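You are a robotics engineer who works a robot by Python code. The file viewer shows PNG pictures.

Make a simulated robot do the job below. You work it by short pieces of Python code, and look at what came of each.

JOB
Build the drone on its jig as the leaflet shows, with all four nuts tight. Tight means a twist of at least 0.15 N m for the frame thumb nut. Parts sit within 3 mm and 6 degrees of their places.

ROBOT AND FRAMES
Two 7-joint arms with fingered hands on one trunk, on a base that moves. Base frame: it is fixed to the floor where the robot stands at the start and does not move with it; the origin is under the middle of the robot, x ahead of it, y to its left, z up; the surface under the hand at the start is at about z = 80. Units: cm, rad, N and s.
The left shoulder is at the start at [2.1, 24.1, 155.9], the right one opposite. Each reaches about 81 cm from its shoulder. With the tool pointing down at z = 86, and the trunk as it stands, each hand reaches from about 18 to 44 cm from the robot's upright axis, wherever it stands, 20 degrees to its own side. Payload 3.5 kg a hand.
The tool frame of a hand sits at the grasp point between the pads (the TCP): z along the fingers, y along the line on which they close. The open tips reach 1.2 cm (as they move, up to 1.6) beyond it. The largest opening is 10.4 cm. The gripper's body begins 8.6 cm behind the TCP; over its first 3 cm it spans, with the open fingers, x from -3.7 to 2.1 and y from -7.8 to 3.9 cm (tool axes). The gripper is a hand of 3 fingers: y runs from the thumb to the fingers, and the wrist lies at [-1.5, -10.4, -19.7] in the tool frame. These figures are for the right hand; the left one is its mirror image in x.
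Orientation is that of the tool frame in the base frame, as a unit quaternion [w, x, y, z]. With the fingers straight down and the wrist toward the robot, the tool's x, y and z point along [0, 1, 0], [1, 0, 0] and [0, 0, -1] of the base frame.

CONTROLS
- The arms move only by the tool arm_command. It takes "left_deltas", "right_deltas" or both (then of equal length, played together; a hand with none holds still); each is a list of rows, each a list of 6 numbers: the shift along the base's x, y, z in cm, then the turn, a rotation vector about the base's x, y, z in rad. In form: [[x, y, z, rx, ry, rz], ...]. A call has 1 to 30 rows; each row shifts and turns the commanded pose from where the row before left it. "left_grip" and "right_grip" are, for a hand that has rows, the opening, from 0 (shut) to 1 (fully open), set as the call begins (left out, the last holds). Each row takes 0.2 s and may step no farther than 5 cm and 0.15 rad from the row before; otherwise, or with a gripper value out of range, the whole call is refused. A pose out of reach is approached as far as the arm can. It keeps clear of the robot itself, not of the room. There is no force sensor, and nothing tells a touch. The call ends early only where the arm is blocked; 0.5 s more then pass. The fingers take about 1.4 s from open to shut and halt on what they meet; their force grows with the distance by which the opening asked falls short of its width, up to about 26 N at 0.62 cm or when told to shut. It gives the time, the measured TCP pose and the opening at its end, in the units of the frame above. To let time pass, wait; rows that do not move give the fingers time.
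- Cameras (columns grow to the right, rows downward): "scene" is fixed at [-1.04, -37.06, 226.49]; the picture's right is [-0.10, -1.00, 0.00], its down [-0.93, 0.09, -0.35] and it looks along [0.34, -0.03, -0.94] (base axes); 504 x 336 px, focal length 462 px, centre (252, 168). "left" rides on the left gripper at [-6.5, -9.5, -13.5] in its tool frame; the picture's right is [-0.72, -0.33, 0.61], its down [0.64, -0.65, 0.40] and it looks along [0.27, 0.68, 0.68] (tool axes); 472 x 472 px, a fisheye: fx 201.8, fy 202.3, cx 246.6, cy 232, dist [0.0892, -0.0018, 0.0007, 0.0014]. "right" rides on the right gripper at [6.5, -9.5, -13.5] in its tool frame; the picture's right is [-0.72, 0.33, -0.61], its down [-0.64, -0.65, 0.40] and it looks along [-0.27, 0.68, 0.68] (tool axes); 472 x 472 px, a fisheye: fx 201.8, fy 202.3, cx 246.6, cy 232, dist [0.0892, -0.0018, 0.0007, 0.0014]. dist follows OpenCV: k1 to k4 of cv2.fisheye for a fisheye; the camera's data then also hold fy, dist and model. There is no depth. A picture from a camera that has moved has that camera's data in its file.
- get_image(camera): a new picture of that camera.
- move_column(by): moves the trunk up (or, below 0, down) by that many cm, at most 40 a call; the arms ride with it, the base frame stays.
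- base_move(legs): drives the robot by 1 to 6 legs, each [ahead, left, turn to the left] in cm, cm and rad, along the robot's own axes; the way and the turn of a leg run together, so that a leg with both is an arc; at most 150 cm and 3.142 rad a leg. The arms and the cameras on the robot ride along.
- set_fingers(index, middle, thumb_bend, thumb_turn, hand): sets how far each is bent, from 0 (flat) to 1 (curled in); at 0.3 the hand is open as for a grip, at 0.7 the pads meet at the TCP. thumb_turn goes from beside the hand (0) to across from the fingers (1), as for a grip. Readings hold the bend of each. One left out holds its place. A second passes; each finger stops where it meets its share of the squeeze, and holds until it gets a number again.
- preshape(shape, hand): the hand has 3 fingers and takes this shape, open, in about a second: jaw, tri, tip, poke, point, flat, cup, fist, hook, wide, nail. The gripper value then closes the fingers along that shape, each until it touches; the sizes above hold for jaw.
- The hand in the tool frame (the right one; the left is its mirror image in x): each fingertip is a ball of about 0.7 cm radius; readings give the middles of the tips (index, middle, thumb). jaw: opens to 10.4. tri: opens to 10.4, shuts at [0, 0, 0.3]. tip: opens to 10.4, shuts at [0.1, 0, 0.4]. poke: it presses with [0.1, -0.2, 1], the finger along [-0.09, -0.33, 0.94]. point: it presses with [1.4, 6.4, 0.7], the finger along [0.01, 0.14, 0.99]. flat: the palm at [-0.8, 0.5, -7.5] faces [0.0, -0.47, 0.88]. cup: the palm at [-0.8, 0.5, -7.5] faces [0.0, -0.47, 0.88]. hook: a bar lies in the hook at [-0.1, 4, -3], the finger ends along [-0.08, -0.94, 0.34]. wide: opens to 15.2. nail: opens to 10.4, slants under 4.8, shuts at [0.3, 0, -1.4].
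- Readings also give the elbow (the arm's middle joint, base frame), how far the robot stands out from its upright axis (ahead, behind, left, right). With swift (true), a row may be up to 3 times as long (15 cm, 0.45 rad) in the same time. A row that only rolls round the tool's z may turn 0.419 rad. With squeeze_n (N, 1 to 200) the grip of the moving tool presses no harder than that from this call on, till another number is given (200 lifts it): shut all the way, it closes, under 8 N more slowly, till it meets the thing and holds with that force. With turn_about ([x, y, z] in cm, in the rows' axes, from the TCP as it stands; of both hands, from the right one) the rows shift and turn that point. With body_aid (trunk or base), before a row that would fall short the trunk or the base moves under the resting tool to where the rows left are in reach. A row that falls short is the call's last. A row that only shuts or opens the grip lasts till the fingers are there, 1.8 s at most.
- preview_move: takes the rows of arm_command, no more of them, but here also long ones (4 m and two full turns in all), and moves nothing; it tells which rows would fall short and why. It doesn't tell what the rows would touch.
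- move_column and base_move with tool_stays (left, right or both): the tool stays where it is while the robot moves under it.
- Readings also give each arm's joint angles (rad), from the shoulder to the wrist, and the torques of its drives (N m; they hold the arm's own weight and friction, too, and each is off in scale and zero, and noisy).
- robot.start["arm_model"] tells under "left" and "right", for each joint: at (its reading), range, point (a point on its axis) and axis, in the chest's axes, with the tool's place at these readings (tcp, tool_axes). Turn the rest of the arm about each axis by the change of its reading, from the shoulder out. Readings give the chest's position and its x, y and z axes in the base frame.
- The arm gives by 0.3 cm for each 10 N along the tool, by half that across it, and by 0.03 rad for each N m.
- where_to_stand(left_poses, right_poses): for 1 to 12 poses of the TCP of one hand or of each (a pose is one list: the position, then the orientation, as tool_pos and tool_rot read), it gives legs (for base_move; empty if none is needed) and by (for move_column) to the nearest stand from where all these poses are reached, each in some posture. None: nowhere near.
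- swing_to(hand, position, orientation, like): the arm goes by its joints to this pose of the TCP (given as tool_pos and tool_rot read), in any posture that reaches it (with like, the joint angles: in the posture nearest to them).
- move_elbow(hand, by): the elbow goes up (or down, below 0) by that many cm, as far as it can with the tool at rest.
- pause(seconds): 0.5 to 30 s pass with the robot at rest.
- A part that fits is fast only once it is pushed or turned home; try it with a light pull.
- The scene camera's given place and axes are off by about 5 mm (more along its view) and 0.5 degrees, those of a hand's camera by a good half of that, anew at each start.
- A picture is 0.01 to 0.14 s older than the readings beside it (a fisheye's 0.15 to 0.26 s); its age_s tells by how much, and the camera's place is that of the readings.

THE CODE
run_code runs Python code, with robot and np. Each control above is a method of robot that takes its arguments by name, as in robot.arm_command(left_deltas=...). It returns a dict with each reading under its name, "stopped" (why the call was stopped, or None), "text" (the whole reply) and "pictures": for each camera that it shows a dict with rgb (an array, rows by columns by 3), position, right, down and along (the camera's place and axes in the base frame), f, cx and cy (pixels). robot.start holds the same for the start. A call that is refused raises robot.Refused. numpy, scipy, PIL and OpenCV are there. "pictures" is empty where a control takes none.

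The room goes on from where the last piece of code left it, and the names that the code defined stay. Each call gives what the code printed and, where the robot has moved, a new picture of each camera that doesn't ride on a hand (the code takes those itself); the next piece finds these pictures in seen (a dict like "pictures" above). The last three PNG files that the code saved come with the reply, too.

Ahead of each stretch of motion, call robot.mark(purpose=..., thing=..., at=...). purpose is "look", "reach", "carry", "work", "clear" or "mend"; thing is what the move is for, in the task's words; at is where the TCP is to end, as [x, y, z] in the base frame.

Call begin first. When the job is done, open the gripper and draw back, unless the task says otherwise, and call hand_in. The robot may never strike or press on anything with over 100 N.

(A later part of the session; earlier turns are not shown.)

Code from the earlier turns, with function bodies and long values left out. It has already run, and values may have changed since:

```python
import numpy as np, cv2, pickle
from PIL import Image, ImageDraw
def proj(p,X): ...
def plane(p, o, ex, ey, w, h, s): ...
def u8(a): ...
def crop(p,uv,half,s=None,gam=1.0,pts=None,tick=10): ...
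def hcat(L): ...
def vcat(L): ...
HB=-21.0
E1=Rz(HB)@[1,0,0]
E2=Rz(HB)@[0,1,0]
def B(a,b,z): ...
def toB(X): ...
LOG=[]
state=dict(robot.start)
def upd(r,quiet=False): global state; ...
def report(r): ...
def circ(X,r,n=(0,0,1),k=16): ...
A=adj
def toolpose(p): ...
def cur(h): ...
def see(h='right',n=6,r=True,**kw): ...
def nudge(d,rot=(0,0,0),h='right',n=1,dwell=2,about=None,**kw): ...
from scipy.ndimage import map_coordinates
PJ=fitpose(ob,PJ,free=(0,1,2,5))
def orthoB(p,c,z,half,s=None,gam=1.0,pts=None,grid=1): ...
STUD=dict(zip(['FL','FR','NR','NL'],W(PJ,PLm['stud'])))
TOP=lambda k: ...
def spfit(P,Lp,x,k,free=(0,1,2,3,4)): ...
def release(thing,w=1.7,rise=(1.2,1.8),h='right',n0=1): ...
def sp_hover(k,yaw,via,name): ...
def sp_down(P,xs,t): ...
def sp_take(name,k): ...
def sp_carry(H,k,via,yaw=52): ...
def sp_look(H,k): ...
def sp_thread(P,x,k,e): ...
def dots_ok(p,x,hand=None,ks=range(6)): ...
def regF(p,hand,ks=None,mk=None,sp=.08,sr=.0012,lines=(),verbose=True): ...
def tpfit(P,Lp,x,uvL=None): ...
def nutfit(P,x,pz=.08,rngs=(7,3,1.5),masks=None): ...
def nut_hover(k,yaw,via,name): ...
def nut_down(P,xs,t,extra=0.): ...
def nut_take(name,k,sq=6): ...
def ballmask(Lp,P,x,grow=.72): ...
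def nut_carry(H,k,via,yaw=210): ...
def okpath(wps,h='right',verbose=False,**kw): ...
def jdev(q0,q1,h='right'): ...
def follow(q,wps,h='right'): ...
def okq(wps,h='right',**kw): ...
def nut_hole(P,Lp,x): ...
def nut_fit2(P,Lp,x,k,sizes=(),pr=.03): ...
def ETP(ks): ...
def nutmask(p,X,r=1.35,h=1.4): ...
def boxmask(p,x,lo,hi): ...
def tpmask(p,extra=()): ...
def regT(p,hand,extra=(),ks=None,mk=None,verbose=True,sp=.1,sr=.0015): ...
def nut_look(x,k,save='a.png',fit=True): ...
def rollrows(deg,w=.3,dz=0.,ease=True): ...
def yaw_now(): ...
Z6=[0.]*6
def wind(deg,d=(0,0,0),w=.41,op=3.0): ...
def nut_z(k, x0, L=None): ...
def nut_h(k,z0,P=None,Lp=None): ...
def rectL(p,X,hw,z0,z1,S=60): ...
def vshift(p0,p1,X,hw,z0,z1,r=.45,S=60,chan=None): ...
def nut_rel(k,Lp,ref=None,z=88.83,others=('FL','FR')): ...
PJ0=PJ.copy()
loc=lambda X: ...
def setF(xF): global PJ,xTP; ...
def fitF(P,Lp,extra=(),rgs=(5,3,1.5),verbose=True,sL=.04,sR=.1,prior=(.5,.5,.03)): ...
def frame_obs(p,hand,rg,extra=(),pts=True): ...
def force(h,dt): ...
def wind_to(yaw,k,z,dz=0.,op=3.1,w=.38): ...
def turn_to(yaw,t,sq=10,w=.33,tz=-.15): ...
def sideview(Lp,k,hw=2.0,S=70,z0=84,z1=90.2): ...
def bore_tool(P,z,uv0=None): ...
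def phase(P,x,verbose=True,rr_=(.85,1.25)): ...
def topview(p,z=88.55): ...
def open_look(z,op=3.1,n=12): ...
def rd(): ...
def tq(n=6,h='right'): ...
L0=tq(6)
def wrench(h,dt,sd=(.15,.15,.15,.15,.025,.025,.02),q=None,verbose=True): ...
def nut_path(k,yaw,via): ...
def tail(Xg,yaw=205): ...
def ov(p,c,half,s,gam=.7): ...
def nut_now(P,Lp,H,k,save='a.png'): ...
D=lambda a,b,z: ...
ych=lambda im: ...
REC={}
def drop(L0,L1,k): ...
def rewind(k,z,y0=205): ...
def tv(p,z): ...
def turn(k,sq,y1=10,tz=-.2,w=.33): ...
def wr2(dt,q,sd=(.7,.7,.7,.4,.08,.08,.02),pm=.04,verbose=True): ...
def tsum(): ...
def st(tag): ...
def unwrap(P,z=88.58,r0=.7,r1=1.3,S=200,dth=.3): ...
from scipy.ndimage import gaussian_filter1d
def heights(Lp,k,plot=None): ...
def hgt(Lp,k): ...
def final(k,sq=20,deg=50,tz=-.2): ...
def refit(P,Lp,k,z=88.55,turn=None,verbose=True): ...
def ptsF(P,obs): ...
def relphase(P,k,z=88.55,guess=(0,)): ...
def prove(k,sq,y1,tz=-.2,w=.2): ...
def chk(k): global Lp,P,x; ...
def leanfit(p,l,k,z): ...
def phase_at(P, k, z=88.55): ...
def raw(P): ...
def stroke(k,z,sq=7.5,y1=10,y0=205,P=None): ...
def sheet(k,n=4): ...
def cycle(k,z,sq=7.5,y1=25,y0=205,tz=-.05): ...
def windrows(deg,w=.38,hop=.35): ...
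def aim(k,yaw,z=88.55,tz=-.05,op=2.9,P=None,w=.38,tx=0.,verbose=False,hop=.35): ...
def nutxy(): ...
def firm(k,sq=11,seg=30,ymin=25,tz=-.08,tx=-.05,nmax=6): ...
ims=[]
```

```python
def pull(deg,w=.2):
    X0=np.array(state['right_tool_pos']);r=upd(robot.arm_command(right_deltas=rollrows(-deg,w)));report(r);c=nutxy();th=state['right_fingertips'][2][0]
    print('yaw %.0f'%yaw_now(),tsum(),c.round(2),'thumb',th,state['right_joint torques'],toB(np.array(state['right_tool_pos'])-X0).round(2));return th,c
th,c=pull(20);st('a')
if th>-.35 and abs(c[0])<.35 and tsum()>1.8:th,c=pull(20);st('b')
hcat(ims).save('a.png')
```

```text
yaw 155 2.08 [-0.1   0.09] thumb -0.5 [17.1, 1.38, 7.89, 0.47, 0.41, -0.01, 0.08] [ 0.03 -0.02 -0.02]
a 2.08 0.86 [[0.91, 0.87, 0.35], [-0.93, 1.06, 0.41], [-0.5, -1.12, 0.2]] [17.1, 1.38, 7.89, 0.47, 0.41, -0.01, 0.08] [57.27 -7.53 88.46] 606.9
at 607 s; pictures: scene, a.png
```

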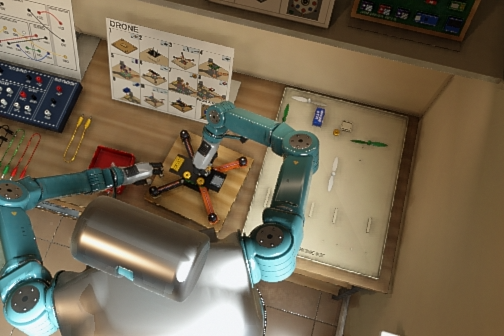

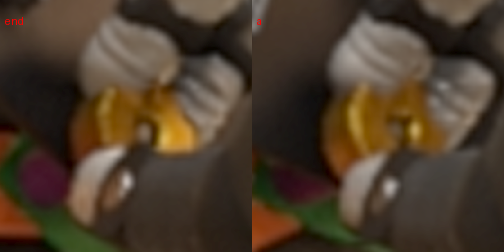

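```python
TL=tq(3).mean(0);ql=list(state['right_joint angles']);print(TL.round(2),state['right_fingertips'])
upd(robot.arm_command(right_deltas=[Z6],right_grip=2.9/10.4));print(state['right_joint torques'],state['right_fingertips'])
r=upd(robot.arm_command(right_deltas=rollrows(12,.2)+rollrows(-12,.2)+[Z6]));TF=tq(3).mean(0);print(TF.round(2),np.round(np.array(state['right_joint angles'])-ql,3))
wr2(TL-TF,ql);wrench('right',TL-TF,q=ql)
P,Lp,t=aim('FR',yaw_now())
P,Lp=sheet('FR')
```

```text
[16.69  1.88  7.32  0.7   0.41  0.01  0.05] [[0.91, 0.87, 0.35], [-0.93, 1.06, 0.41], [-0.46, -1.14, 0.17]]
[16.57, 1.43, 7.68, 0.92, 0.55, -0.19, 0.02] [[0.91, 2.09, 0.35], [-0.84, 2.11, 0.46], [-0.01, -2.15, 0.31]]
[16.61  1.51  7.3   0.94  0.58 -0.2   0.01] [ 0.007  0.005 -0.014  0.009  0.007  0.016 -0.002]
F [ 0.8  0.3 -0.8] M [-0.005 -0.004 -0.088] sdMz 0.033 res [ 0.01  0.12 -0.01  0.13 -0.    0.    0.  ]
F [ 0.3 -0.2 -0.5] M [ 0.083 -0.133 -0.153] sd [0.793 0.311 0.41  0.067 0.18  0.073] res [ 0.    0.03 -0.01  0.06 -0.    0.    0.  ]
12 t [ 0.16  0.01 -0.18] 33 rel phase 22.6 0.0060 jig [-0.91 -1.04] -9.9 tcp [57.36 -7.3  88.47]
at 613 s; pictures: scene, a.png
```

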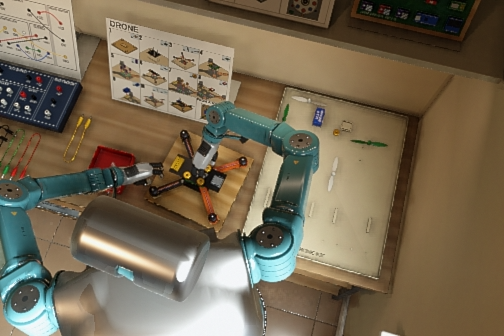

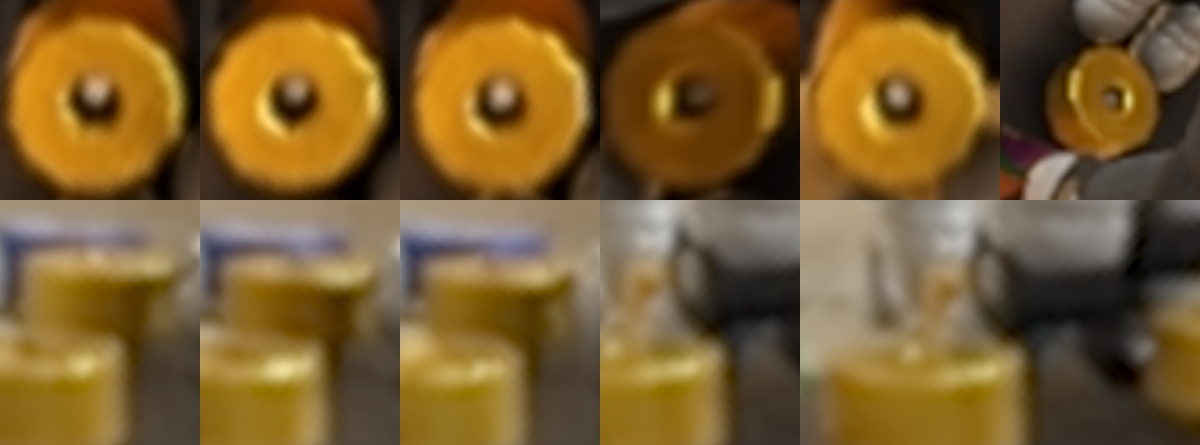

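```python
def shut(k,sq,tx=-.1,tz=-.1):
    e=REC[k][-1];X,R=cur('right');d=R@(e['t']-[tx,.03,tz]);d[:2]*=np.linalg.norm(d[:2])>.1;d[2]*=abs(d[2])>.1
    if np.linalg.norm(d)>0:nudge(d*.9,dwell=0)
    upd(robot.arm_command(right_deltas=[Z6],right_grip=0.,squeeze_n=sq));print('shut',tsum(),nutxy().round(2),state['right_fingertips'],state['right_joint torques'])
aim('FR',205);shut('FR',7);ims=[];st('shut')
for i in range(2):
    th,c=pull(25);st('p%d'%i)
    if abs(c[0])>.45:break
if abs(yaw_now()-155)<4:
    TL=tq(2).mean(0);wr2(TL-TF,state['right_joint angles'])
hcat(ims).save('a.png')
```

```text
13 t [-0.07  0.16 -0.14] 42 rel phase 27.7 0.0025 jig [-0.96 -1.  ] -9.8 tcp [57.33 -7.3  88.5 ]
shut 2.59 [-0.14 -0.25] [[0.88, 0.77, 0.4], [-0.76, 1.05, 0.35], [-0.02, -1.68, 0.3]] [18.33, -0.04, 6.54, 0.14, 0.17, -0.4, 0.0]
shut 2.59 1.06 [[0.88, 0.77, 0.4], [-0.76, 1.05, 0.35], [-0.02, -1.68, 0.3]] [18.33, -0.04, 6.54, 0.14, 0.17, -0.4, 0.0] [57.21 -7.62 88.31] 616.3
yaw 180 2.08 [-0.1  -0.16] thumb -0.01 [17.43, 1.86, 7.02, 0.72, 0.23, 0.02, -0.06] [-0.11  0.12  0.23]
p0 2.08 0.56 [[0.95, 0.5, 0.44], [-0.8, 0.86, 0.45], [-0.01, -1.4, 0.33]] [17.43, 1.86, 7.02, 0.72, 0.23, 0.02, -0.06] [57.1  -7.5  88.54] 617.4
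yaw 155 2.0 [-0.15 -0.03] thumb 0.07 [14.9, 1.65, 6.17, 0.45, 0.02, 0.16, -0.04] [ 0.11 -0.11  0.03]
p1 2.0 0.28 [[1.03, 0.44, 0.46], [-0.87, 1.01, 0.58], [0.07, -1.28, 0.39]] [14.9, 1.65, 6.17, 0.45, 0.02, 0.16, -0.04] [57.21 -7.61 88.57] 618.5
F [-0.2  1.7 -6.9] M [-0.003 -0.001 -0.084] sdMz 0.033 res [-0.16  0.17  0.09 -0.1   0.01  0.   -0.  ]
at 620 s; pictures: scene, a.png
```

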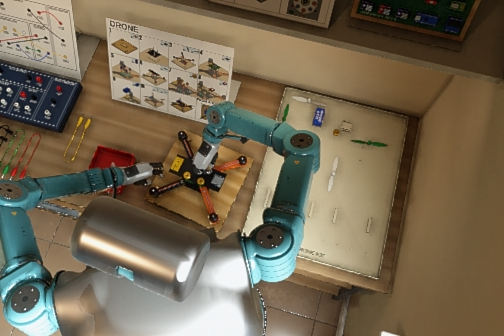

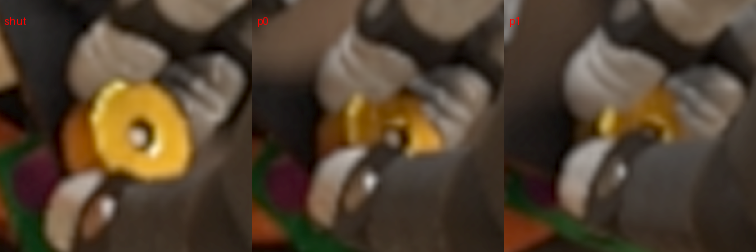

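```python
P=see(r=False,n=8);Lp=see('left',r=False,n=8);X,R=toolpose(P);aL=A(Lp)
tp=[X+R@t for t in P['tips']];print([toB(t).round(2) for t in tp],toB(STUD['FR']).round(2))
pts=[proj(aL,Y) for t in tp for Y in circ(t,.7,(t-aL['position'])/np.linalg.norm(t-aL['position']),10)]
aR=A(P);ptsR=[proj(aR,Y) for t in tp for Y in circ(t,.7,(t-aR['position'])/np.linalg.norm(t-aR['position']),10)]
vcat([hcat([crop(aL,proj(aL,TOP('FR')),28,s=10,gam=.7,pts=pts,tick=100),crop(aR,(238,268),28,s=10,gam=.7,pts=ptsR,tick=100)]),sideview(Lp,'FR',hw=6,S=93,z0=85.5,z1=91)]).save('a.png')
```

```text
[array([56.56, -8.3 , 88.12]), array([56.68, -6.14, 87.94]), array([58.28, -8.03, 88.18])] [57.15 -7.27 83.56]
at 622 s; pictures: a.png
```

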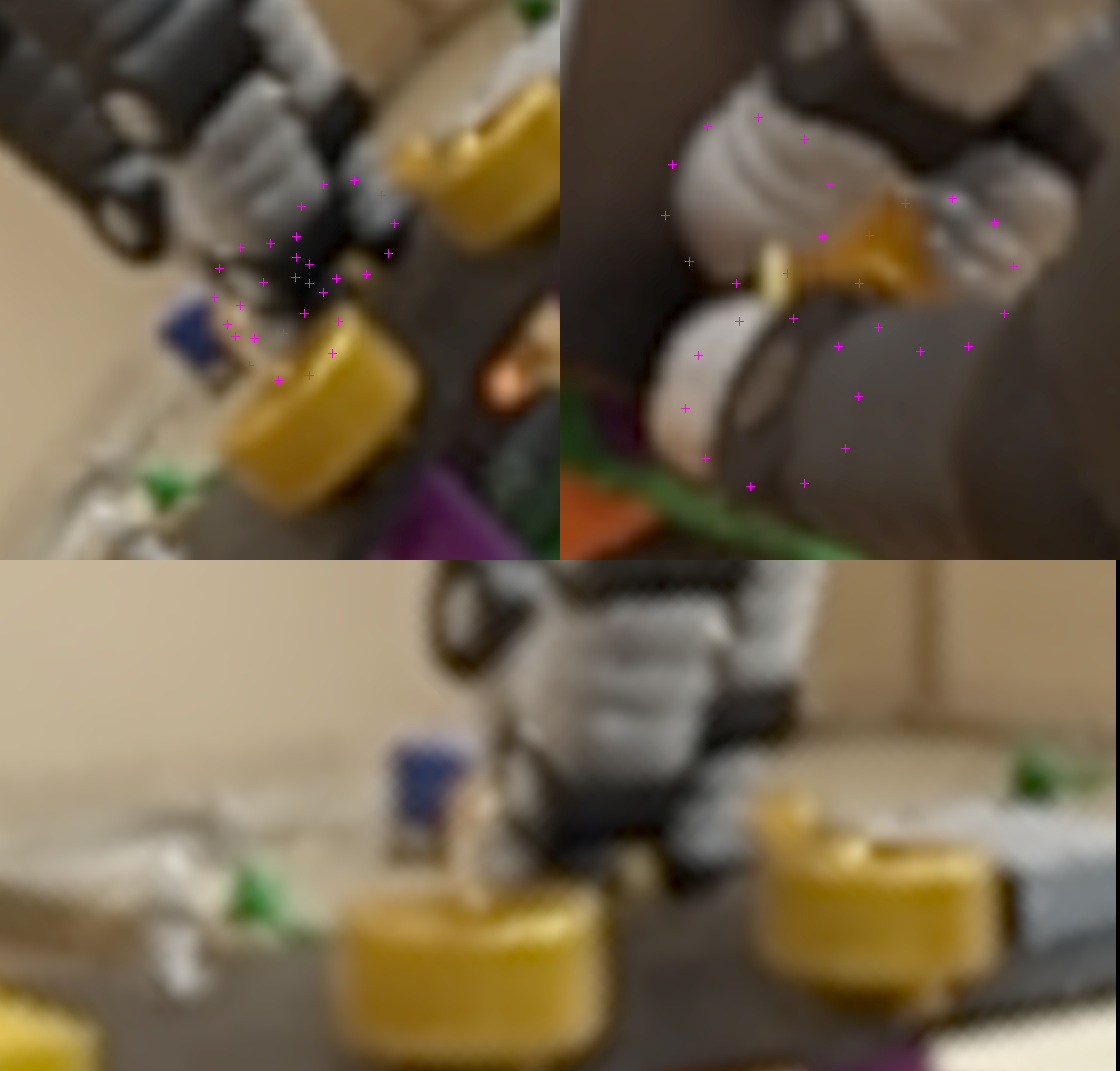

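```python
P,Lp,t=aim('FR',yaw_now());print(state['right_joint torques'],state['right_fingertips'])
hcat([crop(A(e['P']),proj(A(raw(e['P'])),bore_tool(raw(e['P']),88.55)[1][:3]),16,s=10,gam=.7,tick=100) for e in REC['FR'][-4:]]).save('a.png')
```

```text
14 t [-0.19  0.15 -0.12] 30 rel phase 15.9 0.0040 jig [-0.85 -1.14] -8.8 tcp [57.32 -7.53 88.52]
[16.99, 1.57, 7.52, 1.19, 0.58, -0.22, 0.01] [[0.86, 2.1, 0.4], [-0.85, 2.18, 0.39], [0.02, -2.34, 0.3]]
at 623 s; pictures: scene, a.png
```

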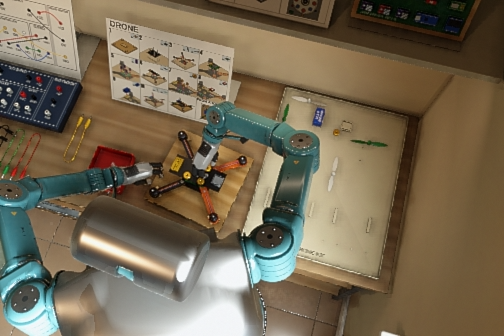

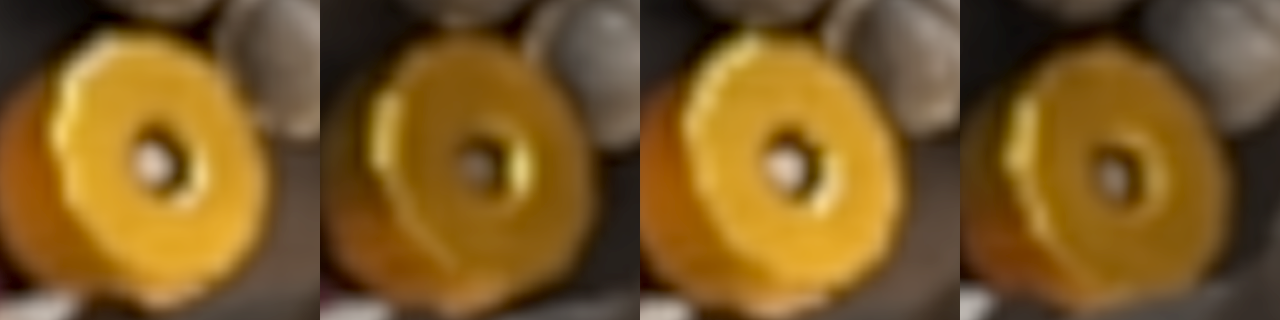

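```python
from scipy.ndimage import gaussian_filter
def topimg(P,z=88.55,S=80,h=1.2):
    Q=raw(P);x=bore_tool(Q,z)[1];c=toB(x[:3]);return plane(A(Q),B(c[0]+h,c[1]+h,z),-E2,-E1,2*h,2*h,S).astype(np.float32)
def tex(P):
    im=topimg(P);g=im[...,:2].mean(2);n=g.shape[0];r=np.hypot(*(np.mgrid[:n,:n]-n/2))/80;m=((r>.56)&(r<.86))*1.
    f=lambda s:gaussian_filter(g*m,s)/(gaussian_filter(m,s)+1e-6);d=(f(3)/f(16)-1)*m;return d
Ls=[Image.fromarray(u8(128+tex(e['P'])*3500)).convert('RGB') for e in REC['FR']]
vcat([hcat(Ls[:7]),hcat(Ls[7:])]).save('a.png')
```

```text
at 623 s; pictures: a.png
```

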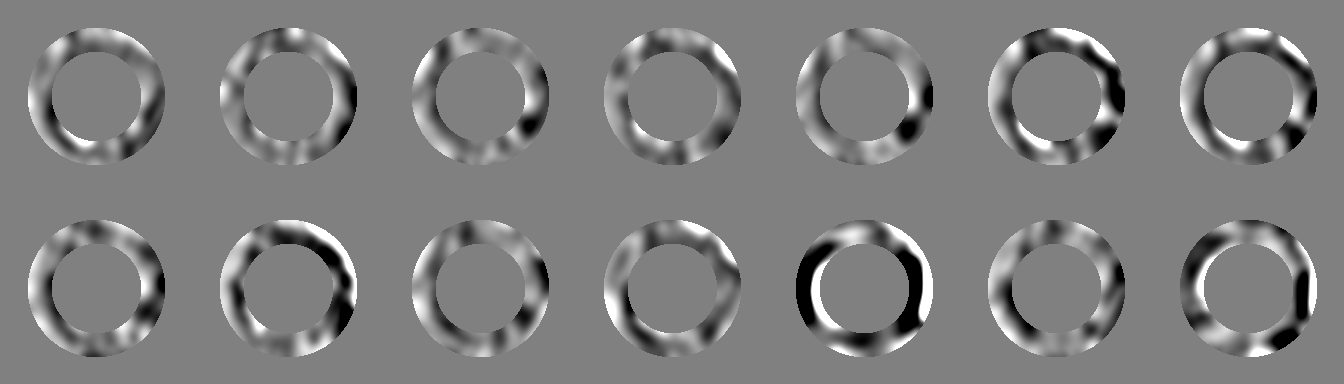

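```python
def shutw(k,w=.95,tx=0.,tz=-.08,sq=200):
    e=REC[k][-1];X,R=cur('right');d=R@(e['t']-[tx,.03,tz]);d[:2]*=np.linalg.norm(d[:2])>.1;d[2]*=abs(d[2])>.1
    if np.linalg.norm(d)>0:nudge(d*.9,dwell=0)
    upd(robot.arm_command(right_deltas=[Z6,Z6],right_grip=w/10.4,squeeze_n=sq));print('shut',tsum(),nutxy().round(2),state['right_fingertips'],state['right_bend'],state['right_joint torques'],toB(state['right_tool_pos']).round(2))
aim('FR',212,P=P);shutw('FR');ims=[];st('shut')
for i in range(3):
    th,c=pull(19);st('p%d'%i)
    if abs(c[0])>.45:break
if abs(yaw_now()-155)<4:
    TL=tq(2).mean(0);wr2(TL-TF,state['right_joint angles'])
hcat(ims).save('a.png')
```

```text
15 t [ 0.15  0.01 -0.12] 45 rel phase 17.8 0.0070 jig [-0.87 -1.29] -8.9 tcp [57.28 -7.53 88.51]
shut 2.58 [0.05 0.07] [[0.87, 1.25, 0.33], [-0.87, 1.17, 0.4], [-0.02, -1.37, 0.34]] [0.66, 0.66, 0.66, 1.0] [19.21, 1.51, 6.41, 0.26, 0.24, -1.12, 0.09] [57.33 -7.49 88.51]
shut 2.58 1.1 [[0.87, 1.25, 0.33], [-0.87, 1.17, 0.4], [-0.02, -1.37, 0.34]] [19.21, 1.51, 6.41, 0.26, 0.24, -1.12, 0.09] [57.33 -7.49 88.51] 627.7
yaw 193 2.71 [-0.05  0.07] thumb -0.14 [18.88, -0.14, 7.27, 0.63, 0.71, -0.45, 0.08] [ 0.19 -0.   -0.05]
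p0 2.71 1.07 [[0.87, 1.25, 0.33], [-0.89, 1.31, 0.4], [-0.14, -1.43, 0.31]] [18.88, -0.14, 7.27, 0.63, 0.71, -0.45, 0.08] [57.53 -7.49 88.46] 629.4
yaw 174 2.62 [0.05 0.03] thumb 0.15 [17.25, 1.41, 8.41, 0.5, 0.88, -0.26, 0.01] [-0.23  0.12  0.11]
p1 2.62 1.07 [[0.87, 1.25, 0.33], [-0.94, 1.12, 0.44], [0.15, -1.43, 0.31]] [17.25, 1.41, 8.41, 0.5, 0.88, -0.26, 0.01] [57.3  -7.38 88.57] 630.4
yaw 155 2.66 [0.05 0.01] thumb -0.05 [15.33, 1.3, 7.45, 1.61, 0.89, 0.03, 0.08] [ 0.    0.   -0.02]
p2 2.66 1.09 [[0.87, 1.25, 0.33], [-0.94, 1.12, 0.44], [-0.05, -1.48, 0.29]] [15.33, 1.3, 7.45, 1.61, 0.89, 0.03, 0.08] [57.3  -7.38 88.55] 631.2
F [-1.2  1.8 -0. ] M [-0.     0.001 -0.064] sdMz 0.033 res [-0.35  0.26  0.32 -0.2   0.02  0.   -0.  ]
at 632 s; pictures: scene, a.png
```

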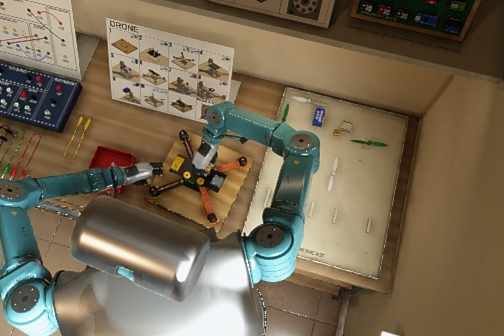

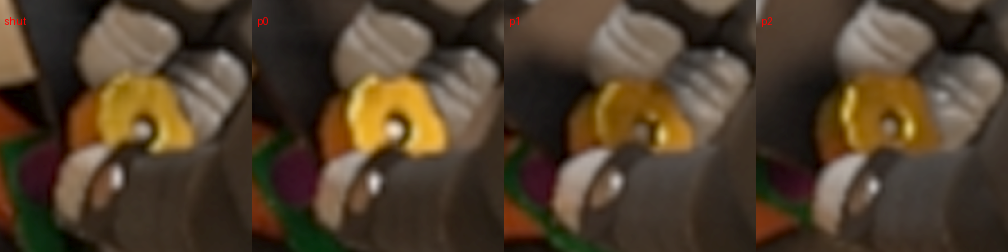

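```python
P,Lp,t=aim('FR',yaw_now());print(state['right_joint torques'],state['right_fingertips'])
hcat([crop(A(e['P']),proj(A(raw(e['P'])),bore_tool(raw(e['P']),88.55)[1][:3]),16,s=10,gam=.7,tick=100) for e in [REC['FR'][i] for i in(-5,-3,-1,-2)]]).save('a.png')
```

```text
16 t [ 0.05  0.05 -0.11] 35 rel phase 11.5 0.0003 jig [-0.79 -1.2 ] -10.0 tcp [57.24 -7.52 88.42]
[16.39, 2.26, 7.36, 0.78, 0.61, -0.16, 0.06] [[0.91, 2.22, 0.35], [-0.92, 2.19, 0.41], [0.02, -2.18, 0.24]]
at 635 s; pictures: scene, a.png
```

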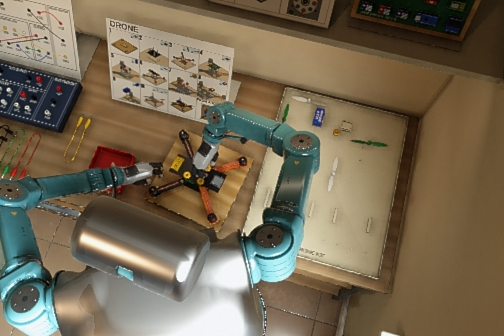

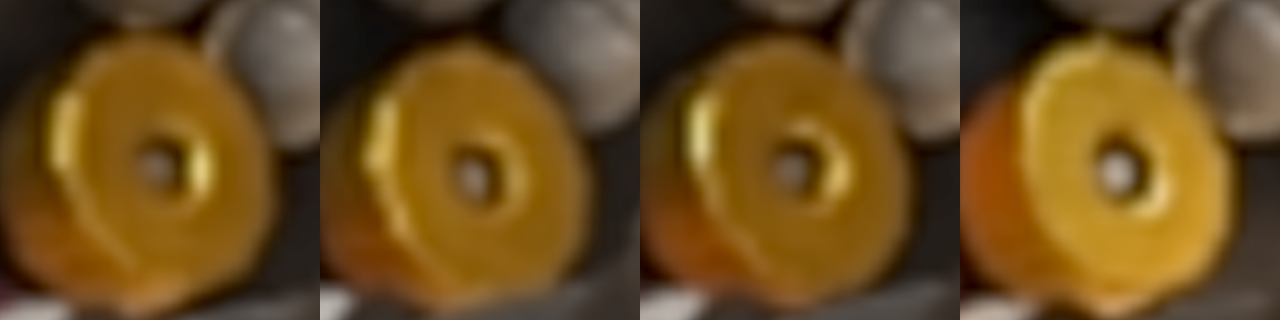

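```python
def rim(P,z=88.55,x=None,chan=(.5,.4,.1)):
    Q=raw(P) if x is None else P
    if x is None:x=bore_tool(Q,z)[1]
    a=A(Q);th=np.radians(np.arange(0,360,2.));rs=np.arange(.7,1.42,.01);Dv=np.c_[np.cos(th+np.radians(HB)),np.sin(th+np.radians(HB)),0*th]
    uv=proj(a,x[:3]+Dv[:,None]*rs[None,:,None]);im=a['rgb']@np.array(chan);V=map_coordinates(im,[uv[...,1],uv[...,0]],order=3)
    G=-gaussian_filter1d(V,3,axis=1,order=1);G[:,:15]=0;G[:,-12:]=0;j=G.argmax(1);pk=G.max(1);r=np.zeros(len(th))
    for i in range(len(th)):
        w=np.clip(G[i]-.5*pk[i],0,None)*(abs(np.arange(len(rs))-j[i])<14);r[i]=(w*rs).sum()/(w.sum()+1e-9)
    return th,r,pk
from PIL import ImageDraw
def plot(curves,W_=1200,H_=110,lo=.93,hi=1.17):
    I=Image.new('RGB',(W_,H_*len(curves)),'white');d=ImageDraw.Draw(I)
    for n,(th,r,pk,tag) in enumerate(curves):
        for t_ in range(0,360,30):d.line([t_/360*W_,n*H_,t_/360*W_,(n+1)*H_],fill=(220,220,220))
        d.line([0,n*H_,W_,n*H_],fill=(0,0,0));d.text((2,n*H_+2),tag,fill=(255,0,0))
        for t_,r_,p_ in zip(th,r,pk):
            u=t_/2/np.pi*W_;v=n*H_+np.clip((hi-r_)/(hi-lo),0,1)*H_;g=int(255*(1-min(1,p_/np.percentile(pk,80))));d.ellipse([u-2,v-2,u+2,v+2],fill=(g,g,255))
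    return I
plot([(*rim(REC['FR'][i]['P']),'FR%d'%(i+1)) for i in(7,8,9,10,12,14,11,13,15)]).save('a.png')
```

```text
at 635 s; pictures: a.png
```

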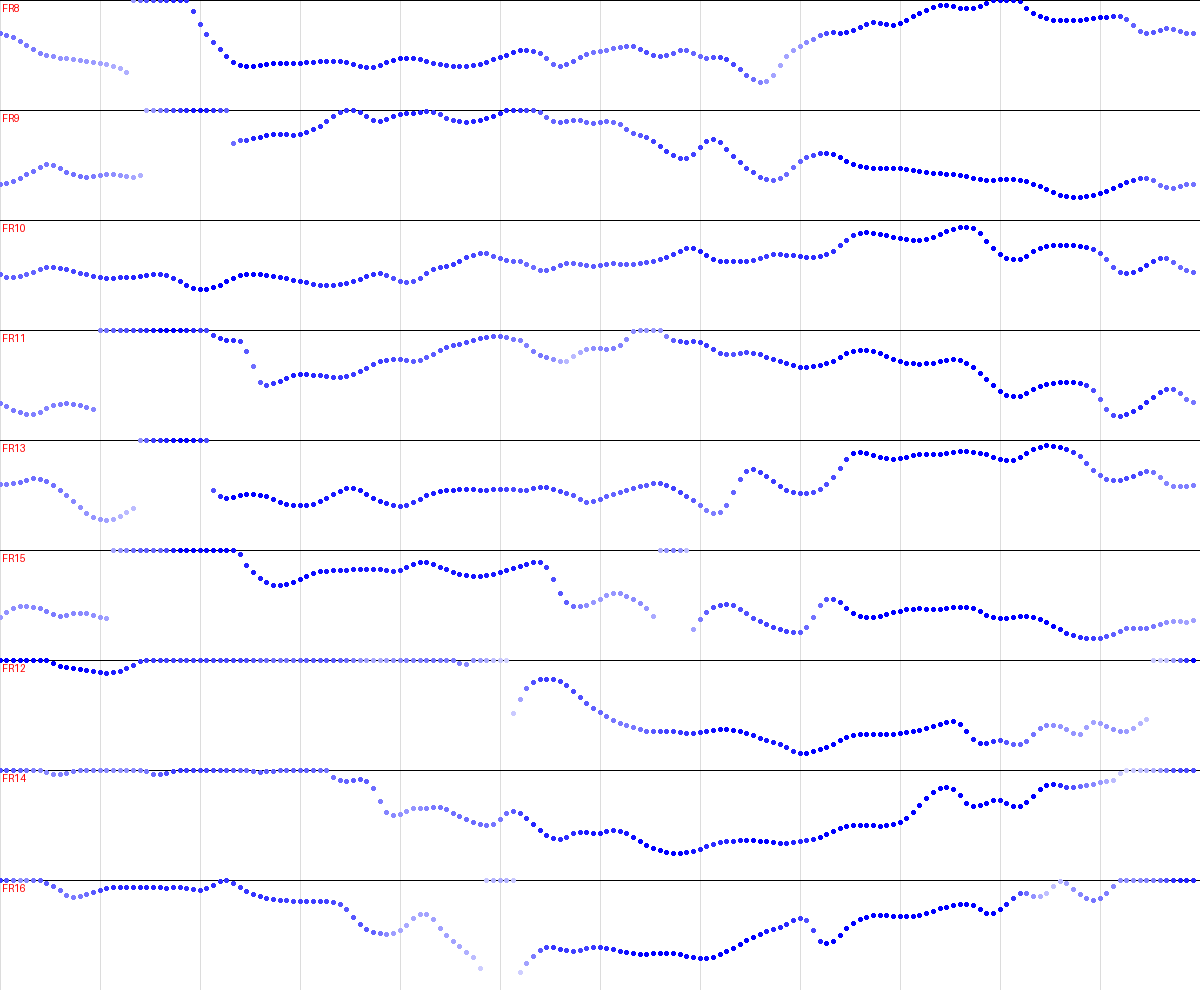

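```python
ids=[0,1,2,3,4,7,8,9,10,12,14]
keep=PJ.copy();L1=[];L2=[]
for i in ids:
    e=REC['FR'][i];Q=raw(e['P']);xb=bore_tool(Q,88.6)[1];l=dict(e['Lp']);l['dn']=np.zeros(6)
    im=rectL(l,xb[:3],1.6,86.2,89.6,70);I=Image.fromarray(u8(im));ImageDraw.Draw(I).text((3,3),str(i+1),fill=(255,0,0));L1.append(I)
    L2.append(orthoB(Q,toB(xb[:3])[:2],88.6,.7,s=160,grid=50))
vcat([hcat(L1[:6]),hcat(L2[:6]),hcat(L1[6:]),hcat(L2[6:])]).save('a.png')
```

```text
at 635 s; pictures: a.png
```

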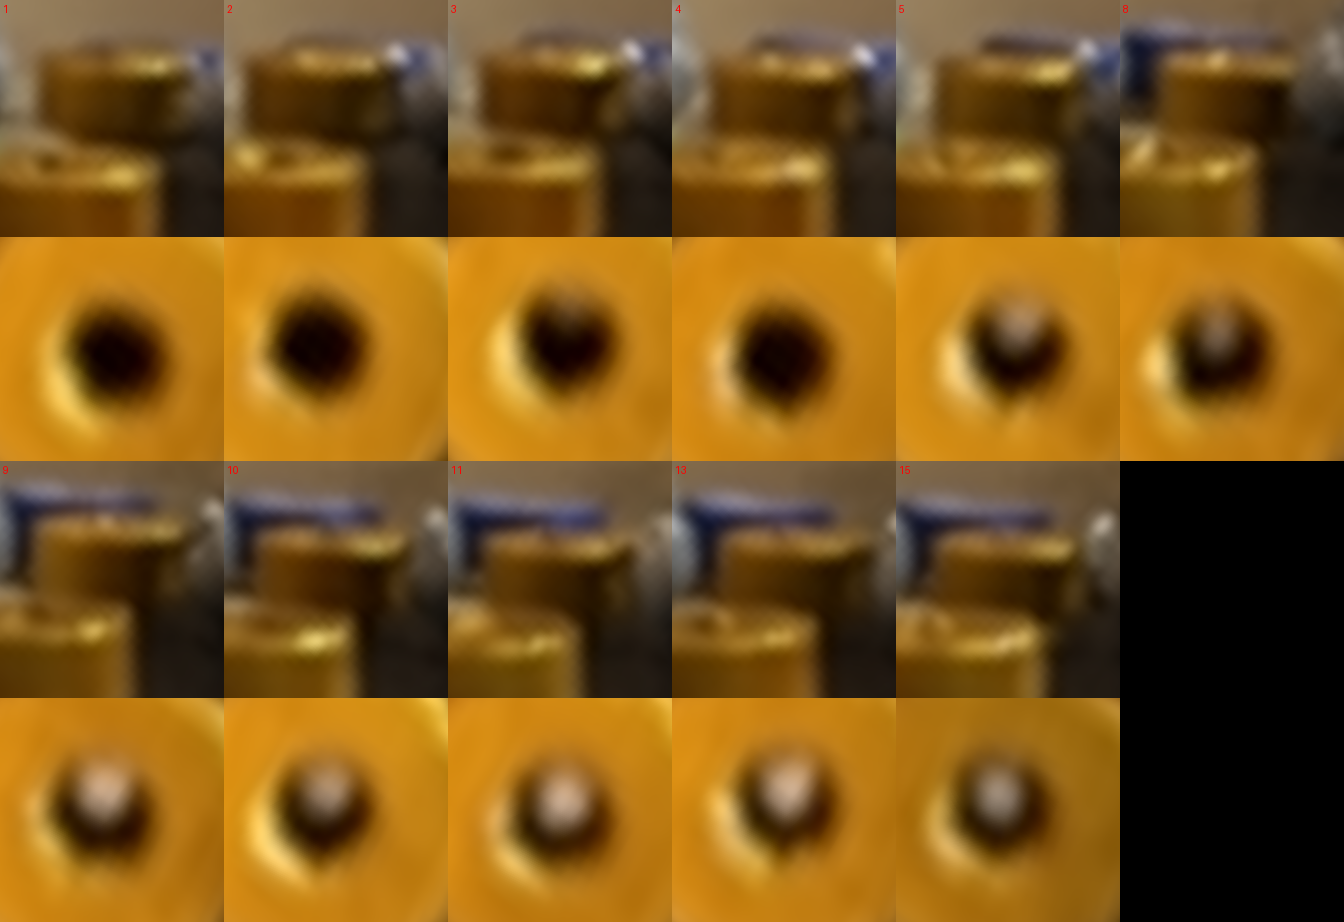

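```python
def depth(P,z=88.58):
    Q=raw(P);xb=bore_tool(Q,z)[1];a=A(Q);u=(a['position']-xb[:3])*[1,1,0];el=np.linalg.norm(u)/(a['position'][2]-z);u/=np.linalg.norm(u);v=np.cross([0,0,1],u);S=100;h=.9
    im=plane(a,xb[:3]-h*u-h*v,u,v,2*h,2*h,S).astype(np.float32);gy,gx=(np.mgrid[:im.shape[0],:im.shape[1]]+.5)/S-h
    Y=ych(im);c=np.zeros(2)
    for it in range(3):
        r=np.hypot(gx-c[0],gy-c[1]);ref=np.median(Y[(r>.6)&(r<.75)]);w=np.clip(1-Y/ref-.3,0,.5)*(r<.6);c=np.array([(w*gx).sum(),(w*gy).sum()])/w.sum()
    b=im[...,2];r=np.hypot(gx-c[0],gy-c[1]);m=r<.27;w=np.clip(b-.6*b[m].max(),0,None)*m;s=np.array([(w*gx).sum(),(w*gy).sum()])/w.sum()
    return round(float((s-c)[0]/el),3),int(b[m].max())
print('NL',[depth(LOG[i]) for i in(226,228,232)])
print('NR',[depth(e['P']) for e in REC['NR'][2:11]])
print('FR',[depth(REC['FR'][i]['P']) for i in(2,3,4,7,8,9,10,12,14)])
```

```text
NL [(0.192, 102), (0.146, 133), (0.184, 186)]
NR [(-0.13, 39), (0.228, 98), (0.236, 94), (0.197, 151), (0.176, 149), (0.181, 132), (0.155, 159), (0.139, 153), (0.091, 134)]
FR [(0.197, 40), (-0.076, 38), (0.213, 91), (0.182, 69), (0.181, 134), (0.182, 109), (0.142, 142), (0.134, 144), (0.095, 119)]
at 635 s; pictures: none, as the robot has not moved
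```

```python
shutw('FR');ims=[]
for i in range(4):
    th,c=pull(32,.28);st('p%d'%i)
    if abs(c[0])>.4 or th<-.45:break
hcat(ims).save('a.png')
```

```text
shut 2.72 [-0.04  0.01] [[0.89, 1.19, 0.43], [-0.88, 1.26, 0.32], [0.04, -1.49, 0.27]] [0.66, 0.66, 0.64, 1.0] [17.5, 1.49, 8.8, 1.27, 0.84, 0.2, 0.01] [57.21 -7.52 88.45]
yaw 123 2.76 [-0.22  0.08] thumb -0.52 [16.48, 2.37, 11.11, 0.85, 0.52, 1.52, 0.0] [-0.16 -0.11  0.05]
p0 2.76 1.34 [[0.89, 1.16, 0.4], [-0.87, 1.48, 0.42], [-0.52, -1.44, 0.22]] [16.48, 2.37, 11.11, 0.85, 0.52, 1.52, 0.0] [57.05 -7.63 88.5 ] 637.3
at 637 s; pictures: scene, a.png
```

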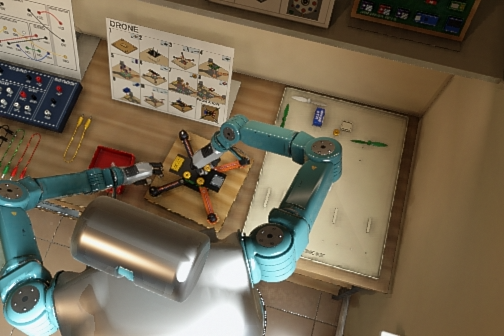

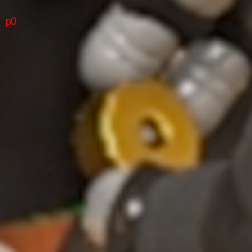

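```python
TL=tq(2).mean(0);ql=list(state['right_joint angles']);print(TL,ql,state['right_fingertips'],state['right_bend'])
TFi=TF*.4+L0.mean(0)*.6;wr2(TL-TFi,ql);print(wr2.J.round(3))
```

```text
[16.24   1.22   9.555  1.43   0.815  0.595  0.105] [1.124, 0.761, -1.571, 1.59, 1.768, -0.824, -1.07] [[0.99, 1.15, 0.44], [-1.03, 1.33, 0.34], [-0.3, -1.38, 0.17]] [0.66, 0.66, 0.64, 1.0]
F [-0.1  1.3  4.7] M [-0.001  0.006 -0.085] sdMz 0.036 res [-0.52 -0.02  0.52 -0.68  0.06 -0.01 -0.  ]
[[ 0.392  0.     0.394  0.    -1.     0.   ]
 [ 0.091 -0.524 -0.044 -0.432  0.    -0.902]
 [ 0.302  0.133  0.338  0.653 -0.69  -0.313]
 [-0.26   0.286  0.125  0.432  0.     0.902]
 [-0.116  0.124  0.07   0.609  0.737 -0.292]
 [ 0.182  0.118  0.052  0.567 -0.663 -0.489]
 [-0.037  0.009  0.007  0.007  0.598 -0.802]]
at 638 s; pictures: scene
```

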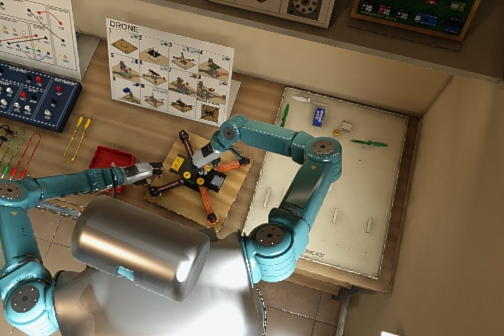

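```python
for i in range(4):
    upd(robot.pause(seconds=.5));print(state['time_s'],state['right_joint torques'],state['right_fingertips'],state['right_bend'],toB(state['right_tool_pos']).round(2),round(yaw_now(),1))
st('rest');hcat(ims).save('a.png')
```

```text
638.8 [15.08, 1.61, 8.53, 1.39, 0.84, 0.53, 0.17] [[0.99, 1.15, 0.44], [-1.03, 1.33, 0.34], [-0.2, -1.46, 0.12]] [0.66, 0.66, 0.64, 1.0] [57.33 -7.49 88.54] 122.9
639.4 [16.29, 3.11, 9.2, 1.27, 0.32, 0.99, 0.12] [[0.97, 1.15, 0.42], [-1.03, 1.33, 0.34], [0.63, -1.36, 0.31]] [0.68, 0.66, 0.64, 0.99] [57.17 -7.53 88.42] 122.8
639.9 [16.85, 3.32, 9.86, 0.9, 0.2, 1.17, -0.01] [[0.74, 1.09, 0.42], [-1.03, 1.33, 0.34], [0.52, -1.5, 0.3]] [0.67, 0.66, 0.64, 0.99] [57.13 -7.56 88.42] 122.8
640.4 [17.0, 3.25, 10.03, 0.73, 0.11, 1.3, 0.04] [[0.74, 1.09, 0.42], [-0.99, 1.44, 0.31], [0.37, -1.38, 0.28]] [0.68, 0.65, 0.64, 1.0] [57.09 -7.55 88.47] 122.8
rest 2.64 1.35 [[0.74, 1.09, 0.42], [-0.99, 1.44, 0.31], [0.37, -1.38, 0.28]] [17.0, 3.25, 10.03, 0.73, 0.11, 1.3, 0.04] [57.09 -7.55 88.47] 640.4
at 640 s; pictures: scene, a.png
```

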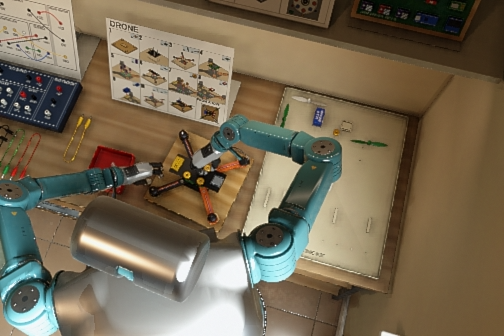

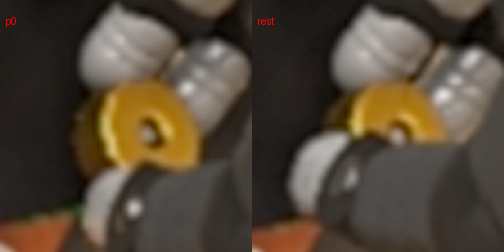

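```python
P,Lp,t=aim('FR',yaw_now());TF123=tq(2).mean(0);print(TF123)
wr2(TL-TF123,ql)
aim('FR',153,P=P);shutw('FR',1.4);ims=[];st('shut')
th,c=pull(30,.2);wr2(np.array(state['right_joint torques'])-TF123,state['right_joint angles']);st('p')
for i in range(3):
    upd(robot.pause(seconds=.5));print(state['right_joint torques'],state['right_fingertips'],toB(state['right_tool_pos']).round(2));wr2(np.array(state['right_joint torques'])-TF123,state['right_joint angles'])
st('rest');hcat(ims).save('a.png')
```

```text
17 t [ 0.06 -0.07 -0.08] 35 rel phase 15.1 0.0004 jig [-0.82 -1.19] -10.2 tcp [57.25 -7.37 88.46]
[14.76   2.66   8.015  1.225  0.455  0.23   0.02 ]
F [-0.2  1.3  3. ] M [-0.008  0.001 -0.076] sdMz 0.036 res [ 0.17 -0.77  0.24 -0.37  0.01 -0.02  0.  ]
18 t [ 0.11 -0.02 -0.07] 30 rel phase 19.0 0.0029 jig [-0.77 -1.19] -9.8 tcp [57.38 -7.38 88.49]
shut 2.73 [-0.1   0.17] [[0.94, 1.29, 0.36], [-0.93, 1.45, 0.47], [0.02, -1.36, 0.14]] [0.66, 0.64, 0.64, 1.0] [17.29, 1.2, 8.3, 1.07, 0.82, 0.09, 0.02] [57.26 -7.51 88.5 ]
shut 2.73 1.66 [[0.94, 1.29, 0.36], [-0.93, 1.45, 0.47], [0.02, -1.36, 0.14]] [17.29, 1.2, 8.3, 1.07, 0.82, 0.09, 0.02] [57.26 -7.51 88.5 ] 645.9
yaw 123 2.94 [-0.22  0.08] thumb -0.31 [16.31, 3.48, 10.0, 0.61, 0.34, 0.81, 0.02] [-0.01  0.06  0.07]
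F [2.6 0.8 2.5] M [-0.003 -0.001 -0.098] sdMz 0.036 res [-0.47  0.35  0.38 -0.06  0.02  0.01 -0.  ]
p 2.94 1.6 [[0.8, 1.31, 0.43], [-0.88, 1.53, 0.37], [-0.31, -1.52, 0.24]] [16.31, 3.48, 10.0, 0.61, 0.34, 0.81, 0.02] [57.25 -7.45 88.57] 647.1
[16.75, 3.17, 9.44, 0.34, 0.18, 0.51, 0.0] [[0.8, 1.42, 0.36], [-0.88, 1.53, 0.37], [-0.31, -1.52, 0.24]] [57.26 -7.45 88.58]
F [ 2.8 -0.7  2.5] M [-0.007 -0.002 -0.061] sdMz 0.036 res [ 0.19 -0.61  0.19 -0.09 -0.01 -0.02  0.  ]
[16.77, 3.96, 9.49, 0.3, -0.05, 1.0, 0.04] [[0.8, 1.42, 0.36], [-0.88, 1.53, 0.37], [0.19, -1.45, 0.12]] [57.23 -7.49 88.58]
F [4.1 1.  0.8] M [-0.013 -0.011 -0.211] sdMz 0.036 res [ 0.02  0.23 -0.01  0.49 -0.04  0.01  0.  ]
[16.6, 3.17, 9.65, 0.55, 0.05, 0.98, 0.03] [[0.75, 1.33, 0.32], [-0.93, 1.53, 0.37], [0.16, -1.46, 0.22]] [57.24 -7.5  88.55]
F [3.4 1.4 0.7] M [-0.013 -0.01  -0.173] sdMz 0.036 res [ 0.05 -0.13  0.22  0.43 -0.05 -0.    0.  ]
rest 2.89 1.73 [[0.75, 1.33, 0.32], [-0.93, 1.53, 0.37], [0.16, -1.46, 0.22]] [16.6, 3.17, 9.65, 0.55, 0.05, 0.98, 0.03] [57.24 -7.5  88.55] 648.6
at 649 s; pictures: scene, a.png
```

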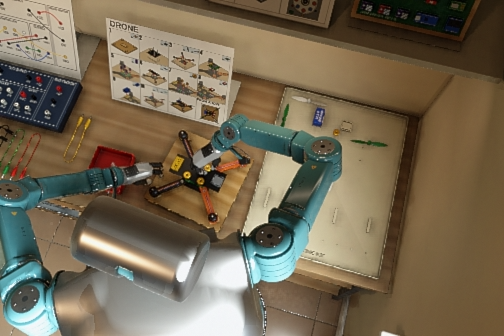

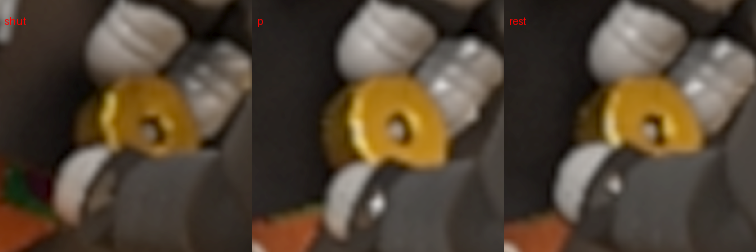

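```python
th,c=pull(98,.33)
aim('FR',205);print(depth(REC['FR'][-1]['P']))
shutw('FR',1.3);th,c=pull(180,.33)
aim('FR',205);print(depth(REC['FR'][-1]['P']))
def hsheet(k,ids):
    L1=[];L2=[]
    for i in ids:
        e=REC[k][i];Q=raw(e['P']);xb=bore_tool(Q,88.6)[1];l=dict(e['Lp']);l['dn']=np.zeros(6)
        I=Image.fromarray(u8(255*(np.clip(rectL(l,xb[:3],1.6,86.2,89.6,70),0,255)/255)**.7));ImageDraw.Draw(I).text((3,3),str(i),fill=(255,0,0));L1.append(I);L2.append(orthoB(Q,toB(xb[:3])[:2],88.6,.7,s=160,grid=50))
    vcat([hcat(L1),hcat(L2)]).save('a.png')
hsheet('FR',[9,10,12,14,-2,-1])
```

```text
yaw 25 2.92 [0.3  0.09] thumb -0.07 [11.75, 1.32, 6.41, 2.43, -0.88, 0.66, 0.14] [ 0.19 -0.26 -0.03]
19 t [ 0.04 -0.08 -0.1 ] 40 rel phase 6.0 0.0030 jig [-0.71 -1.19] -9.3 tcp [57.37 -7.5  88.48]
(0.182, 128)
shut 2.79 [-0.33  0.03] [[0.86, 1.09, 0.33], [-0.91, 1.51, 0.41], [0.17, -1.49, 0.23]] [0.67, 0.64, 0.63, 1.0] [18.98, 0.11, 7.18, 0.6, 0.6, -0.43, -0.03] [57.39 -7.6  88.36]
yaw 25 3.06 [-0.09 -0.04] thumb -0.07 [11.2, 3.24, 5.81, 1.93, -0.81, -0.44, -0.06] [-0.09  0.13  0.3 ]
20 t [-0.07 -0.08 -0.07] 49 rel phase 2.1 0.0013 jig [-0.74 -1.28] -9.4 tcp [57.31 -7.57 88.5 ]
(0.157, 151)
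at 663 s; pictures: scene, a.png
```

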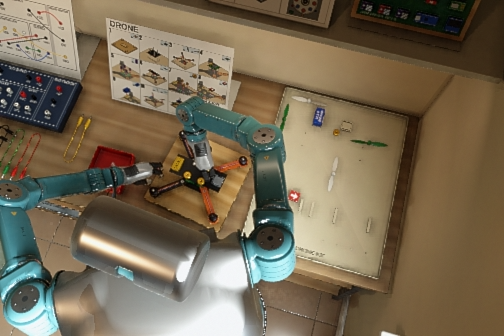

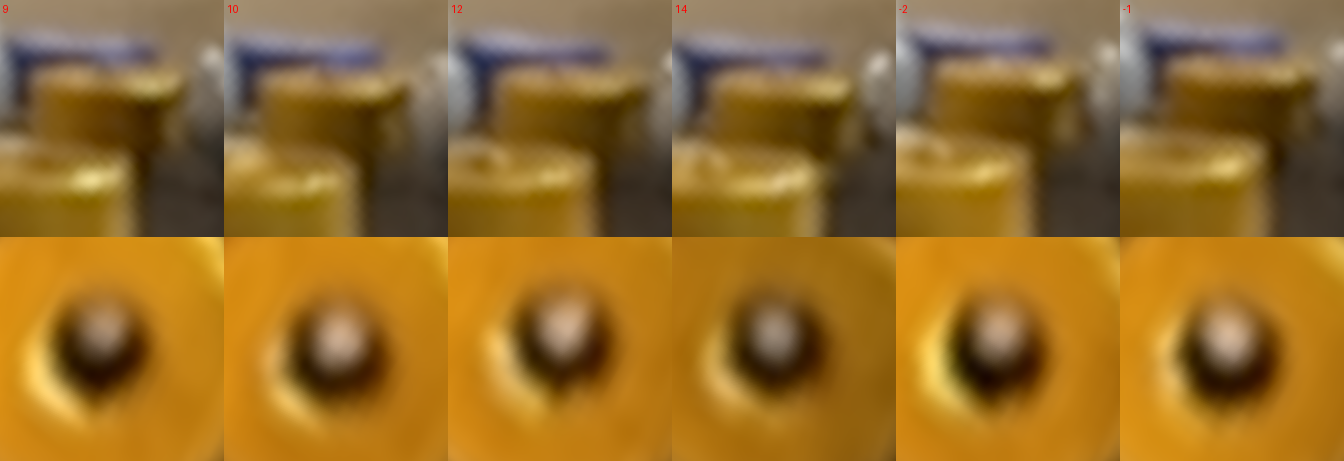

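```python
def harm(th,r,pk,a0,a1,N=12):
    d=(np.degrees(th)-a0)%360;m=(d<=(a1-a0)%360)&(r>.9)&(r<1.25);u=d[m]/((a1-a0)%360)*2-1
    if m.sum()<20:return 0j
    M=np.c_[np.cos(N*th[m]),np.sin(N*th[m]),np.polynomial.legendre.legvander(u,4)];w=np.minimum(1,pk[m]/np.percentile(pk[m],60))
    for it in range(4):
        c=np.linalg.lstsq(M*w[:,None],r[m]*w,rcond=None)[0];e=r[m]-M@c;w=np.minimum(1,pk[m]/np.percentile(pk[m],60))/np.sqrt(1+(e/.015)**2)
    return c[0]+1j*c[1]
def phs(P):
    o=[]
    for ch in((.5,.4,.1),(.5,.5,-1.)):
        R_=rim(P,chan=ch);o+=[harm(*R_,a0,a1) for a0,a1 in((245,359),(70,200))]
    return np.array(o)
for i in[7,8,9,10,12,14,18,19]:
    e=REC['FR'][i];o=phs(e['P']);print(i+1,'old %.1f'%e['rel'],[(round(np.degrees(np.angle(c))/12%30),round(abs(c)*1000)) for c in o],'sum %.1f %.0f'%(np.degrees(np.angle(o.sum()))/12%30,abs(o.sum())*250))
```

```text
8 old 13.5 [(3, 8), (5, 9), (14, 3), (4, 6)] sum 4.5 5
9 old 17.8 [(7, 7), (8, 8), (4, 0), (7, 5)] sum 7.4 5
10 old 29.4 [(19, 20), (24, 8), (21, 10), (22, 5)] sum 21.0 10
11 old 1.2 [(18, 19), (1, 7), (19, 21), (28, 5)] sum 19.6 9
13 old 27.7 [(17, 13), (15, 13), (28, 3), (14, 5)] sum 16.0 7
15 old 17.8 [(10, 7), (8, 17), (12, 5), (9, 8)] sum 9.2 9
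19 old 6.0 [(23, 10), (25, 10), (24, 12), (26, 4)] sum 24.3 9
20 old 2.1 [(14, 9), (23, 12), (11, 3), (23, 5)] sum 19.6 4
at 663 s; pictures: none, as the robot has not moved
```

```python
def rd(tag,base):
    print(tag,tsum(),state['right_fingertips'],state['right_bend'],toB(state['right_tool_pos']).round(2),'t7',state['right_joint torques'][6],end='  ');return wr2(np.array(state['right_joint torques'])-base,state['right_joint angles'])[1][2]
aim('FR',178);shutw('FR',.8,tx=-.1);ims=[]
upd(robot.arm_command(right_deltas=rollrows(-23,.2)));rd('pull',TF);st('pull')
for tt in(.96,.92):
    upd(robot.set_fingers(thumb_turn=tt,hand='right'));m=rd(tt,TF);st(tt)
    if state['right_fingertips'][2][0]>.6:break
hcat(ims).save('a.png')
```

```text
21 t [-0.32  0.16  0.05] 50 rel phase 1.6 0.0036 jig [-0.78 -1.14] -9.4 tcp [57.4  -7.72 88.64]
shut 1.85 [0.25 0.34] [[0.97, 1.33, 0.41], [-0.92, 0.71, 0.23], [-0.11, -0.83, 0.14]] [0.65, 0.71, 0.68, 1.0] [13.52, 0.23, 4.39, 1.64, 1.29, -1.76, 0.15] [57.54 -7.16 88.46]
pull 2.39 [[0.91, 1.15, 0.43], [-0.89, 0.97, 0.49], [-0.04, -1.33, 0.28]] [0.66, 0.67, 0.68, 1.0] [57.42 -7.49 88.44] t7 0.08  F [-1.   0.   0.2] M [ 0.001 -0.002 -0.055] sdMz 0.033 res [-0.54  0.75  0.6   0.25  0.    0.01 -0.  ]
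pull 2.39 0.62 [[0.91, 1.15, 0.43], [-0.89, 0.97, 0.49], [-0.04, -1.33, 0.28]] [15.8, 1.95, 7.85, 1.47, 0.8, -0.25, 0.08] [57.42 -7.49 88.44] 667.7
0.96 2.14 [[0.98, 1.02, 0.39], [-0.79, 0.95, 0.44], [0.57, -1.16, 0.41]] [0.67, 0.67, 0.69, 0.98] [57.38 -7.45 88.41] t7 -0.01  F [ 1.1  1.2 -0.3] M [-0.003 -0.005 -0.055] sdMz 0.033 res [-0.06  0.33  0.1   0.37 -0.02  0.01  0.  ]
0.96 2.14 0.72 [[0.98, 1.02, 0.39], [-0.79, 0.95, 0.44], [0.57, -1.16, 0.41]] [17.12, 1.76, 7.86, 1.05, 0.46, 0.2, -0.01] [57.38 -7.45 88.41] 669.0
0.92 2.06 [[0.98, 1.02, 0.39], [-0.79, 0.95, 0.44], [1.28, -1.07, 0.36]] [0.67, 0.67, 0.69, 0.94] [57.23 -7.26 88.55] t7 0.0  F [ 1.6  0.8 -1. ] M [-0.004 -0.007 -0.077] sdMz 0.033 res [-0.18  0.64  0.26  0.62 -0.02  0.01  0.  ]
0.92 2.06 0.63 [[0.98, 1.02, 0.39], [-0.79, 0.95, 0.44], [1.28, -1.07, 0.36]] [16.84, 2.45, 7.81, 1.01, 0.27, 0.2, 0.0] [57.23 -7.26 88.55] 670.0
at 670 s; pictures: scene, a.png
```

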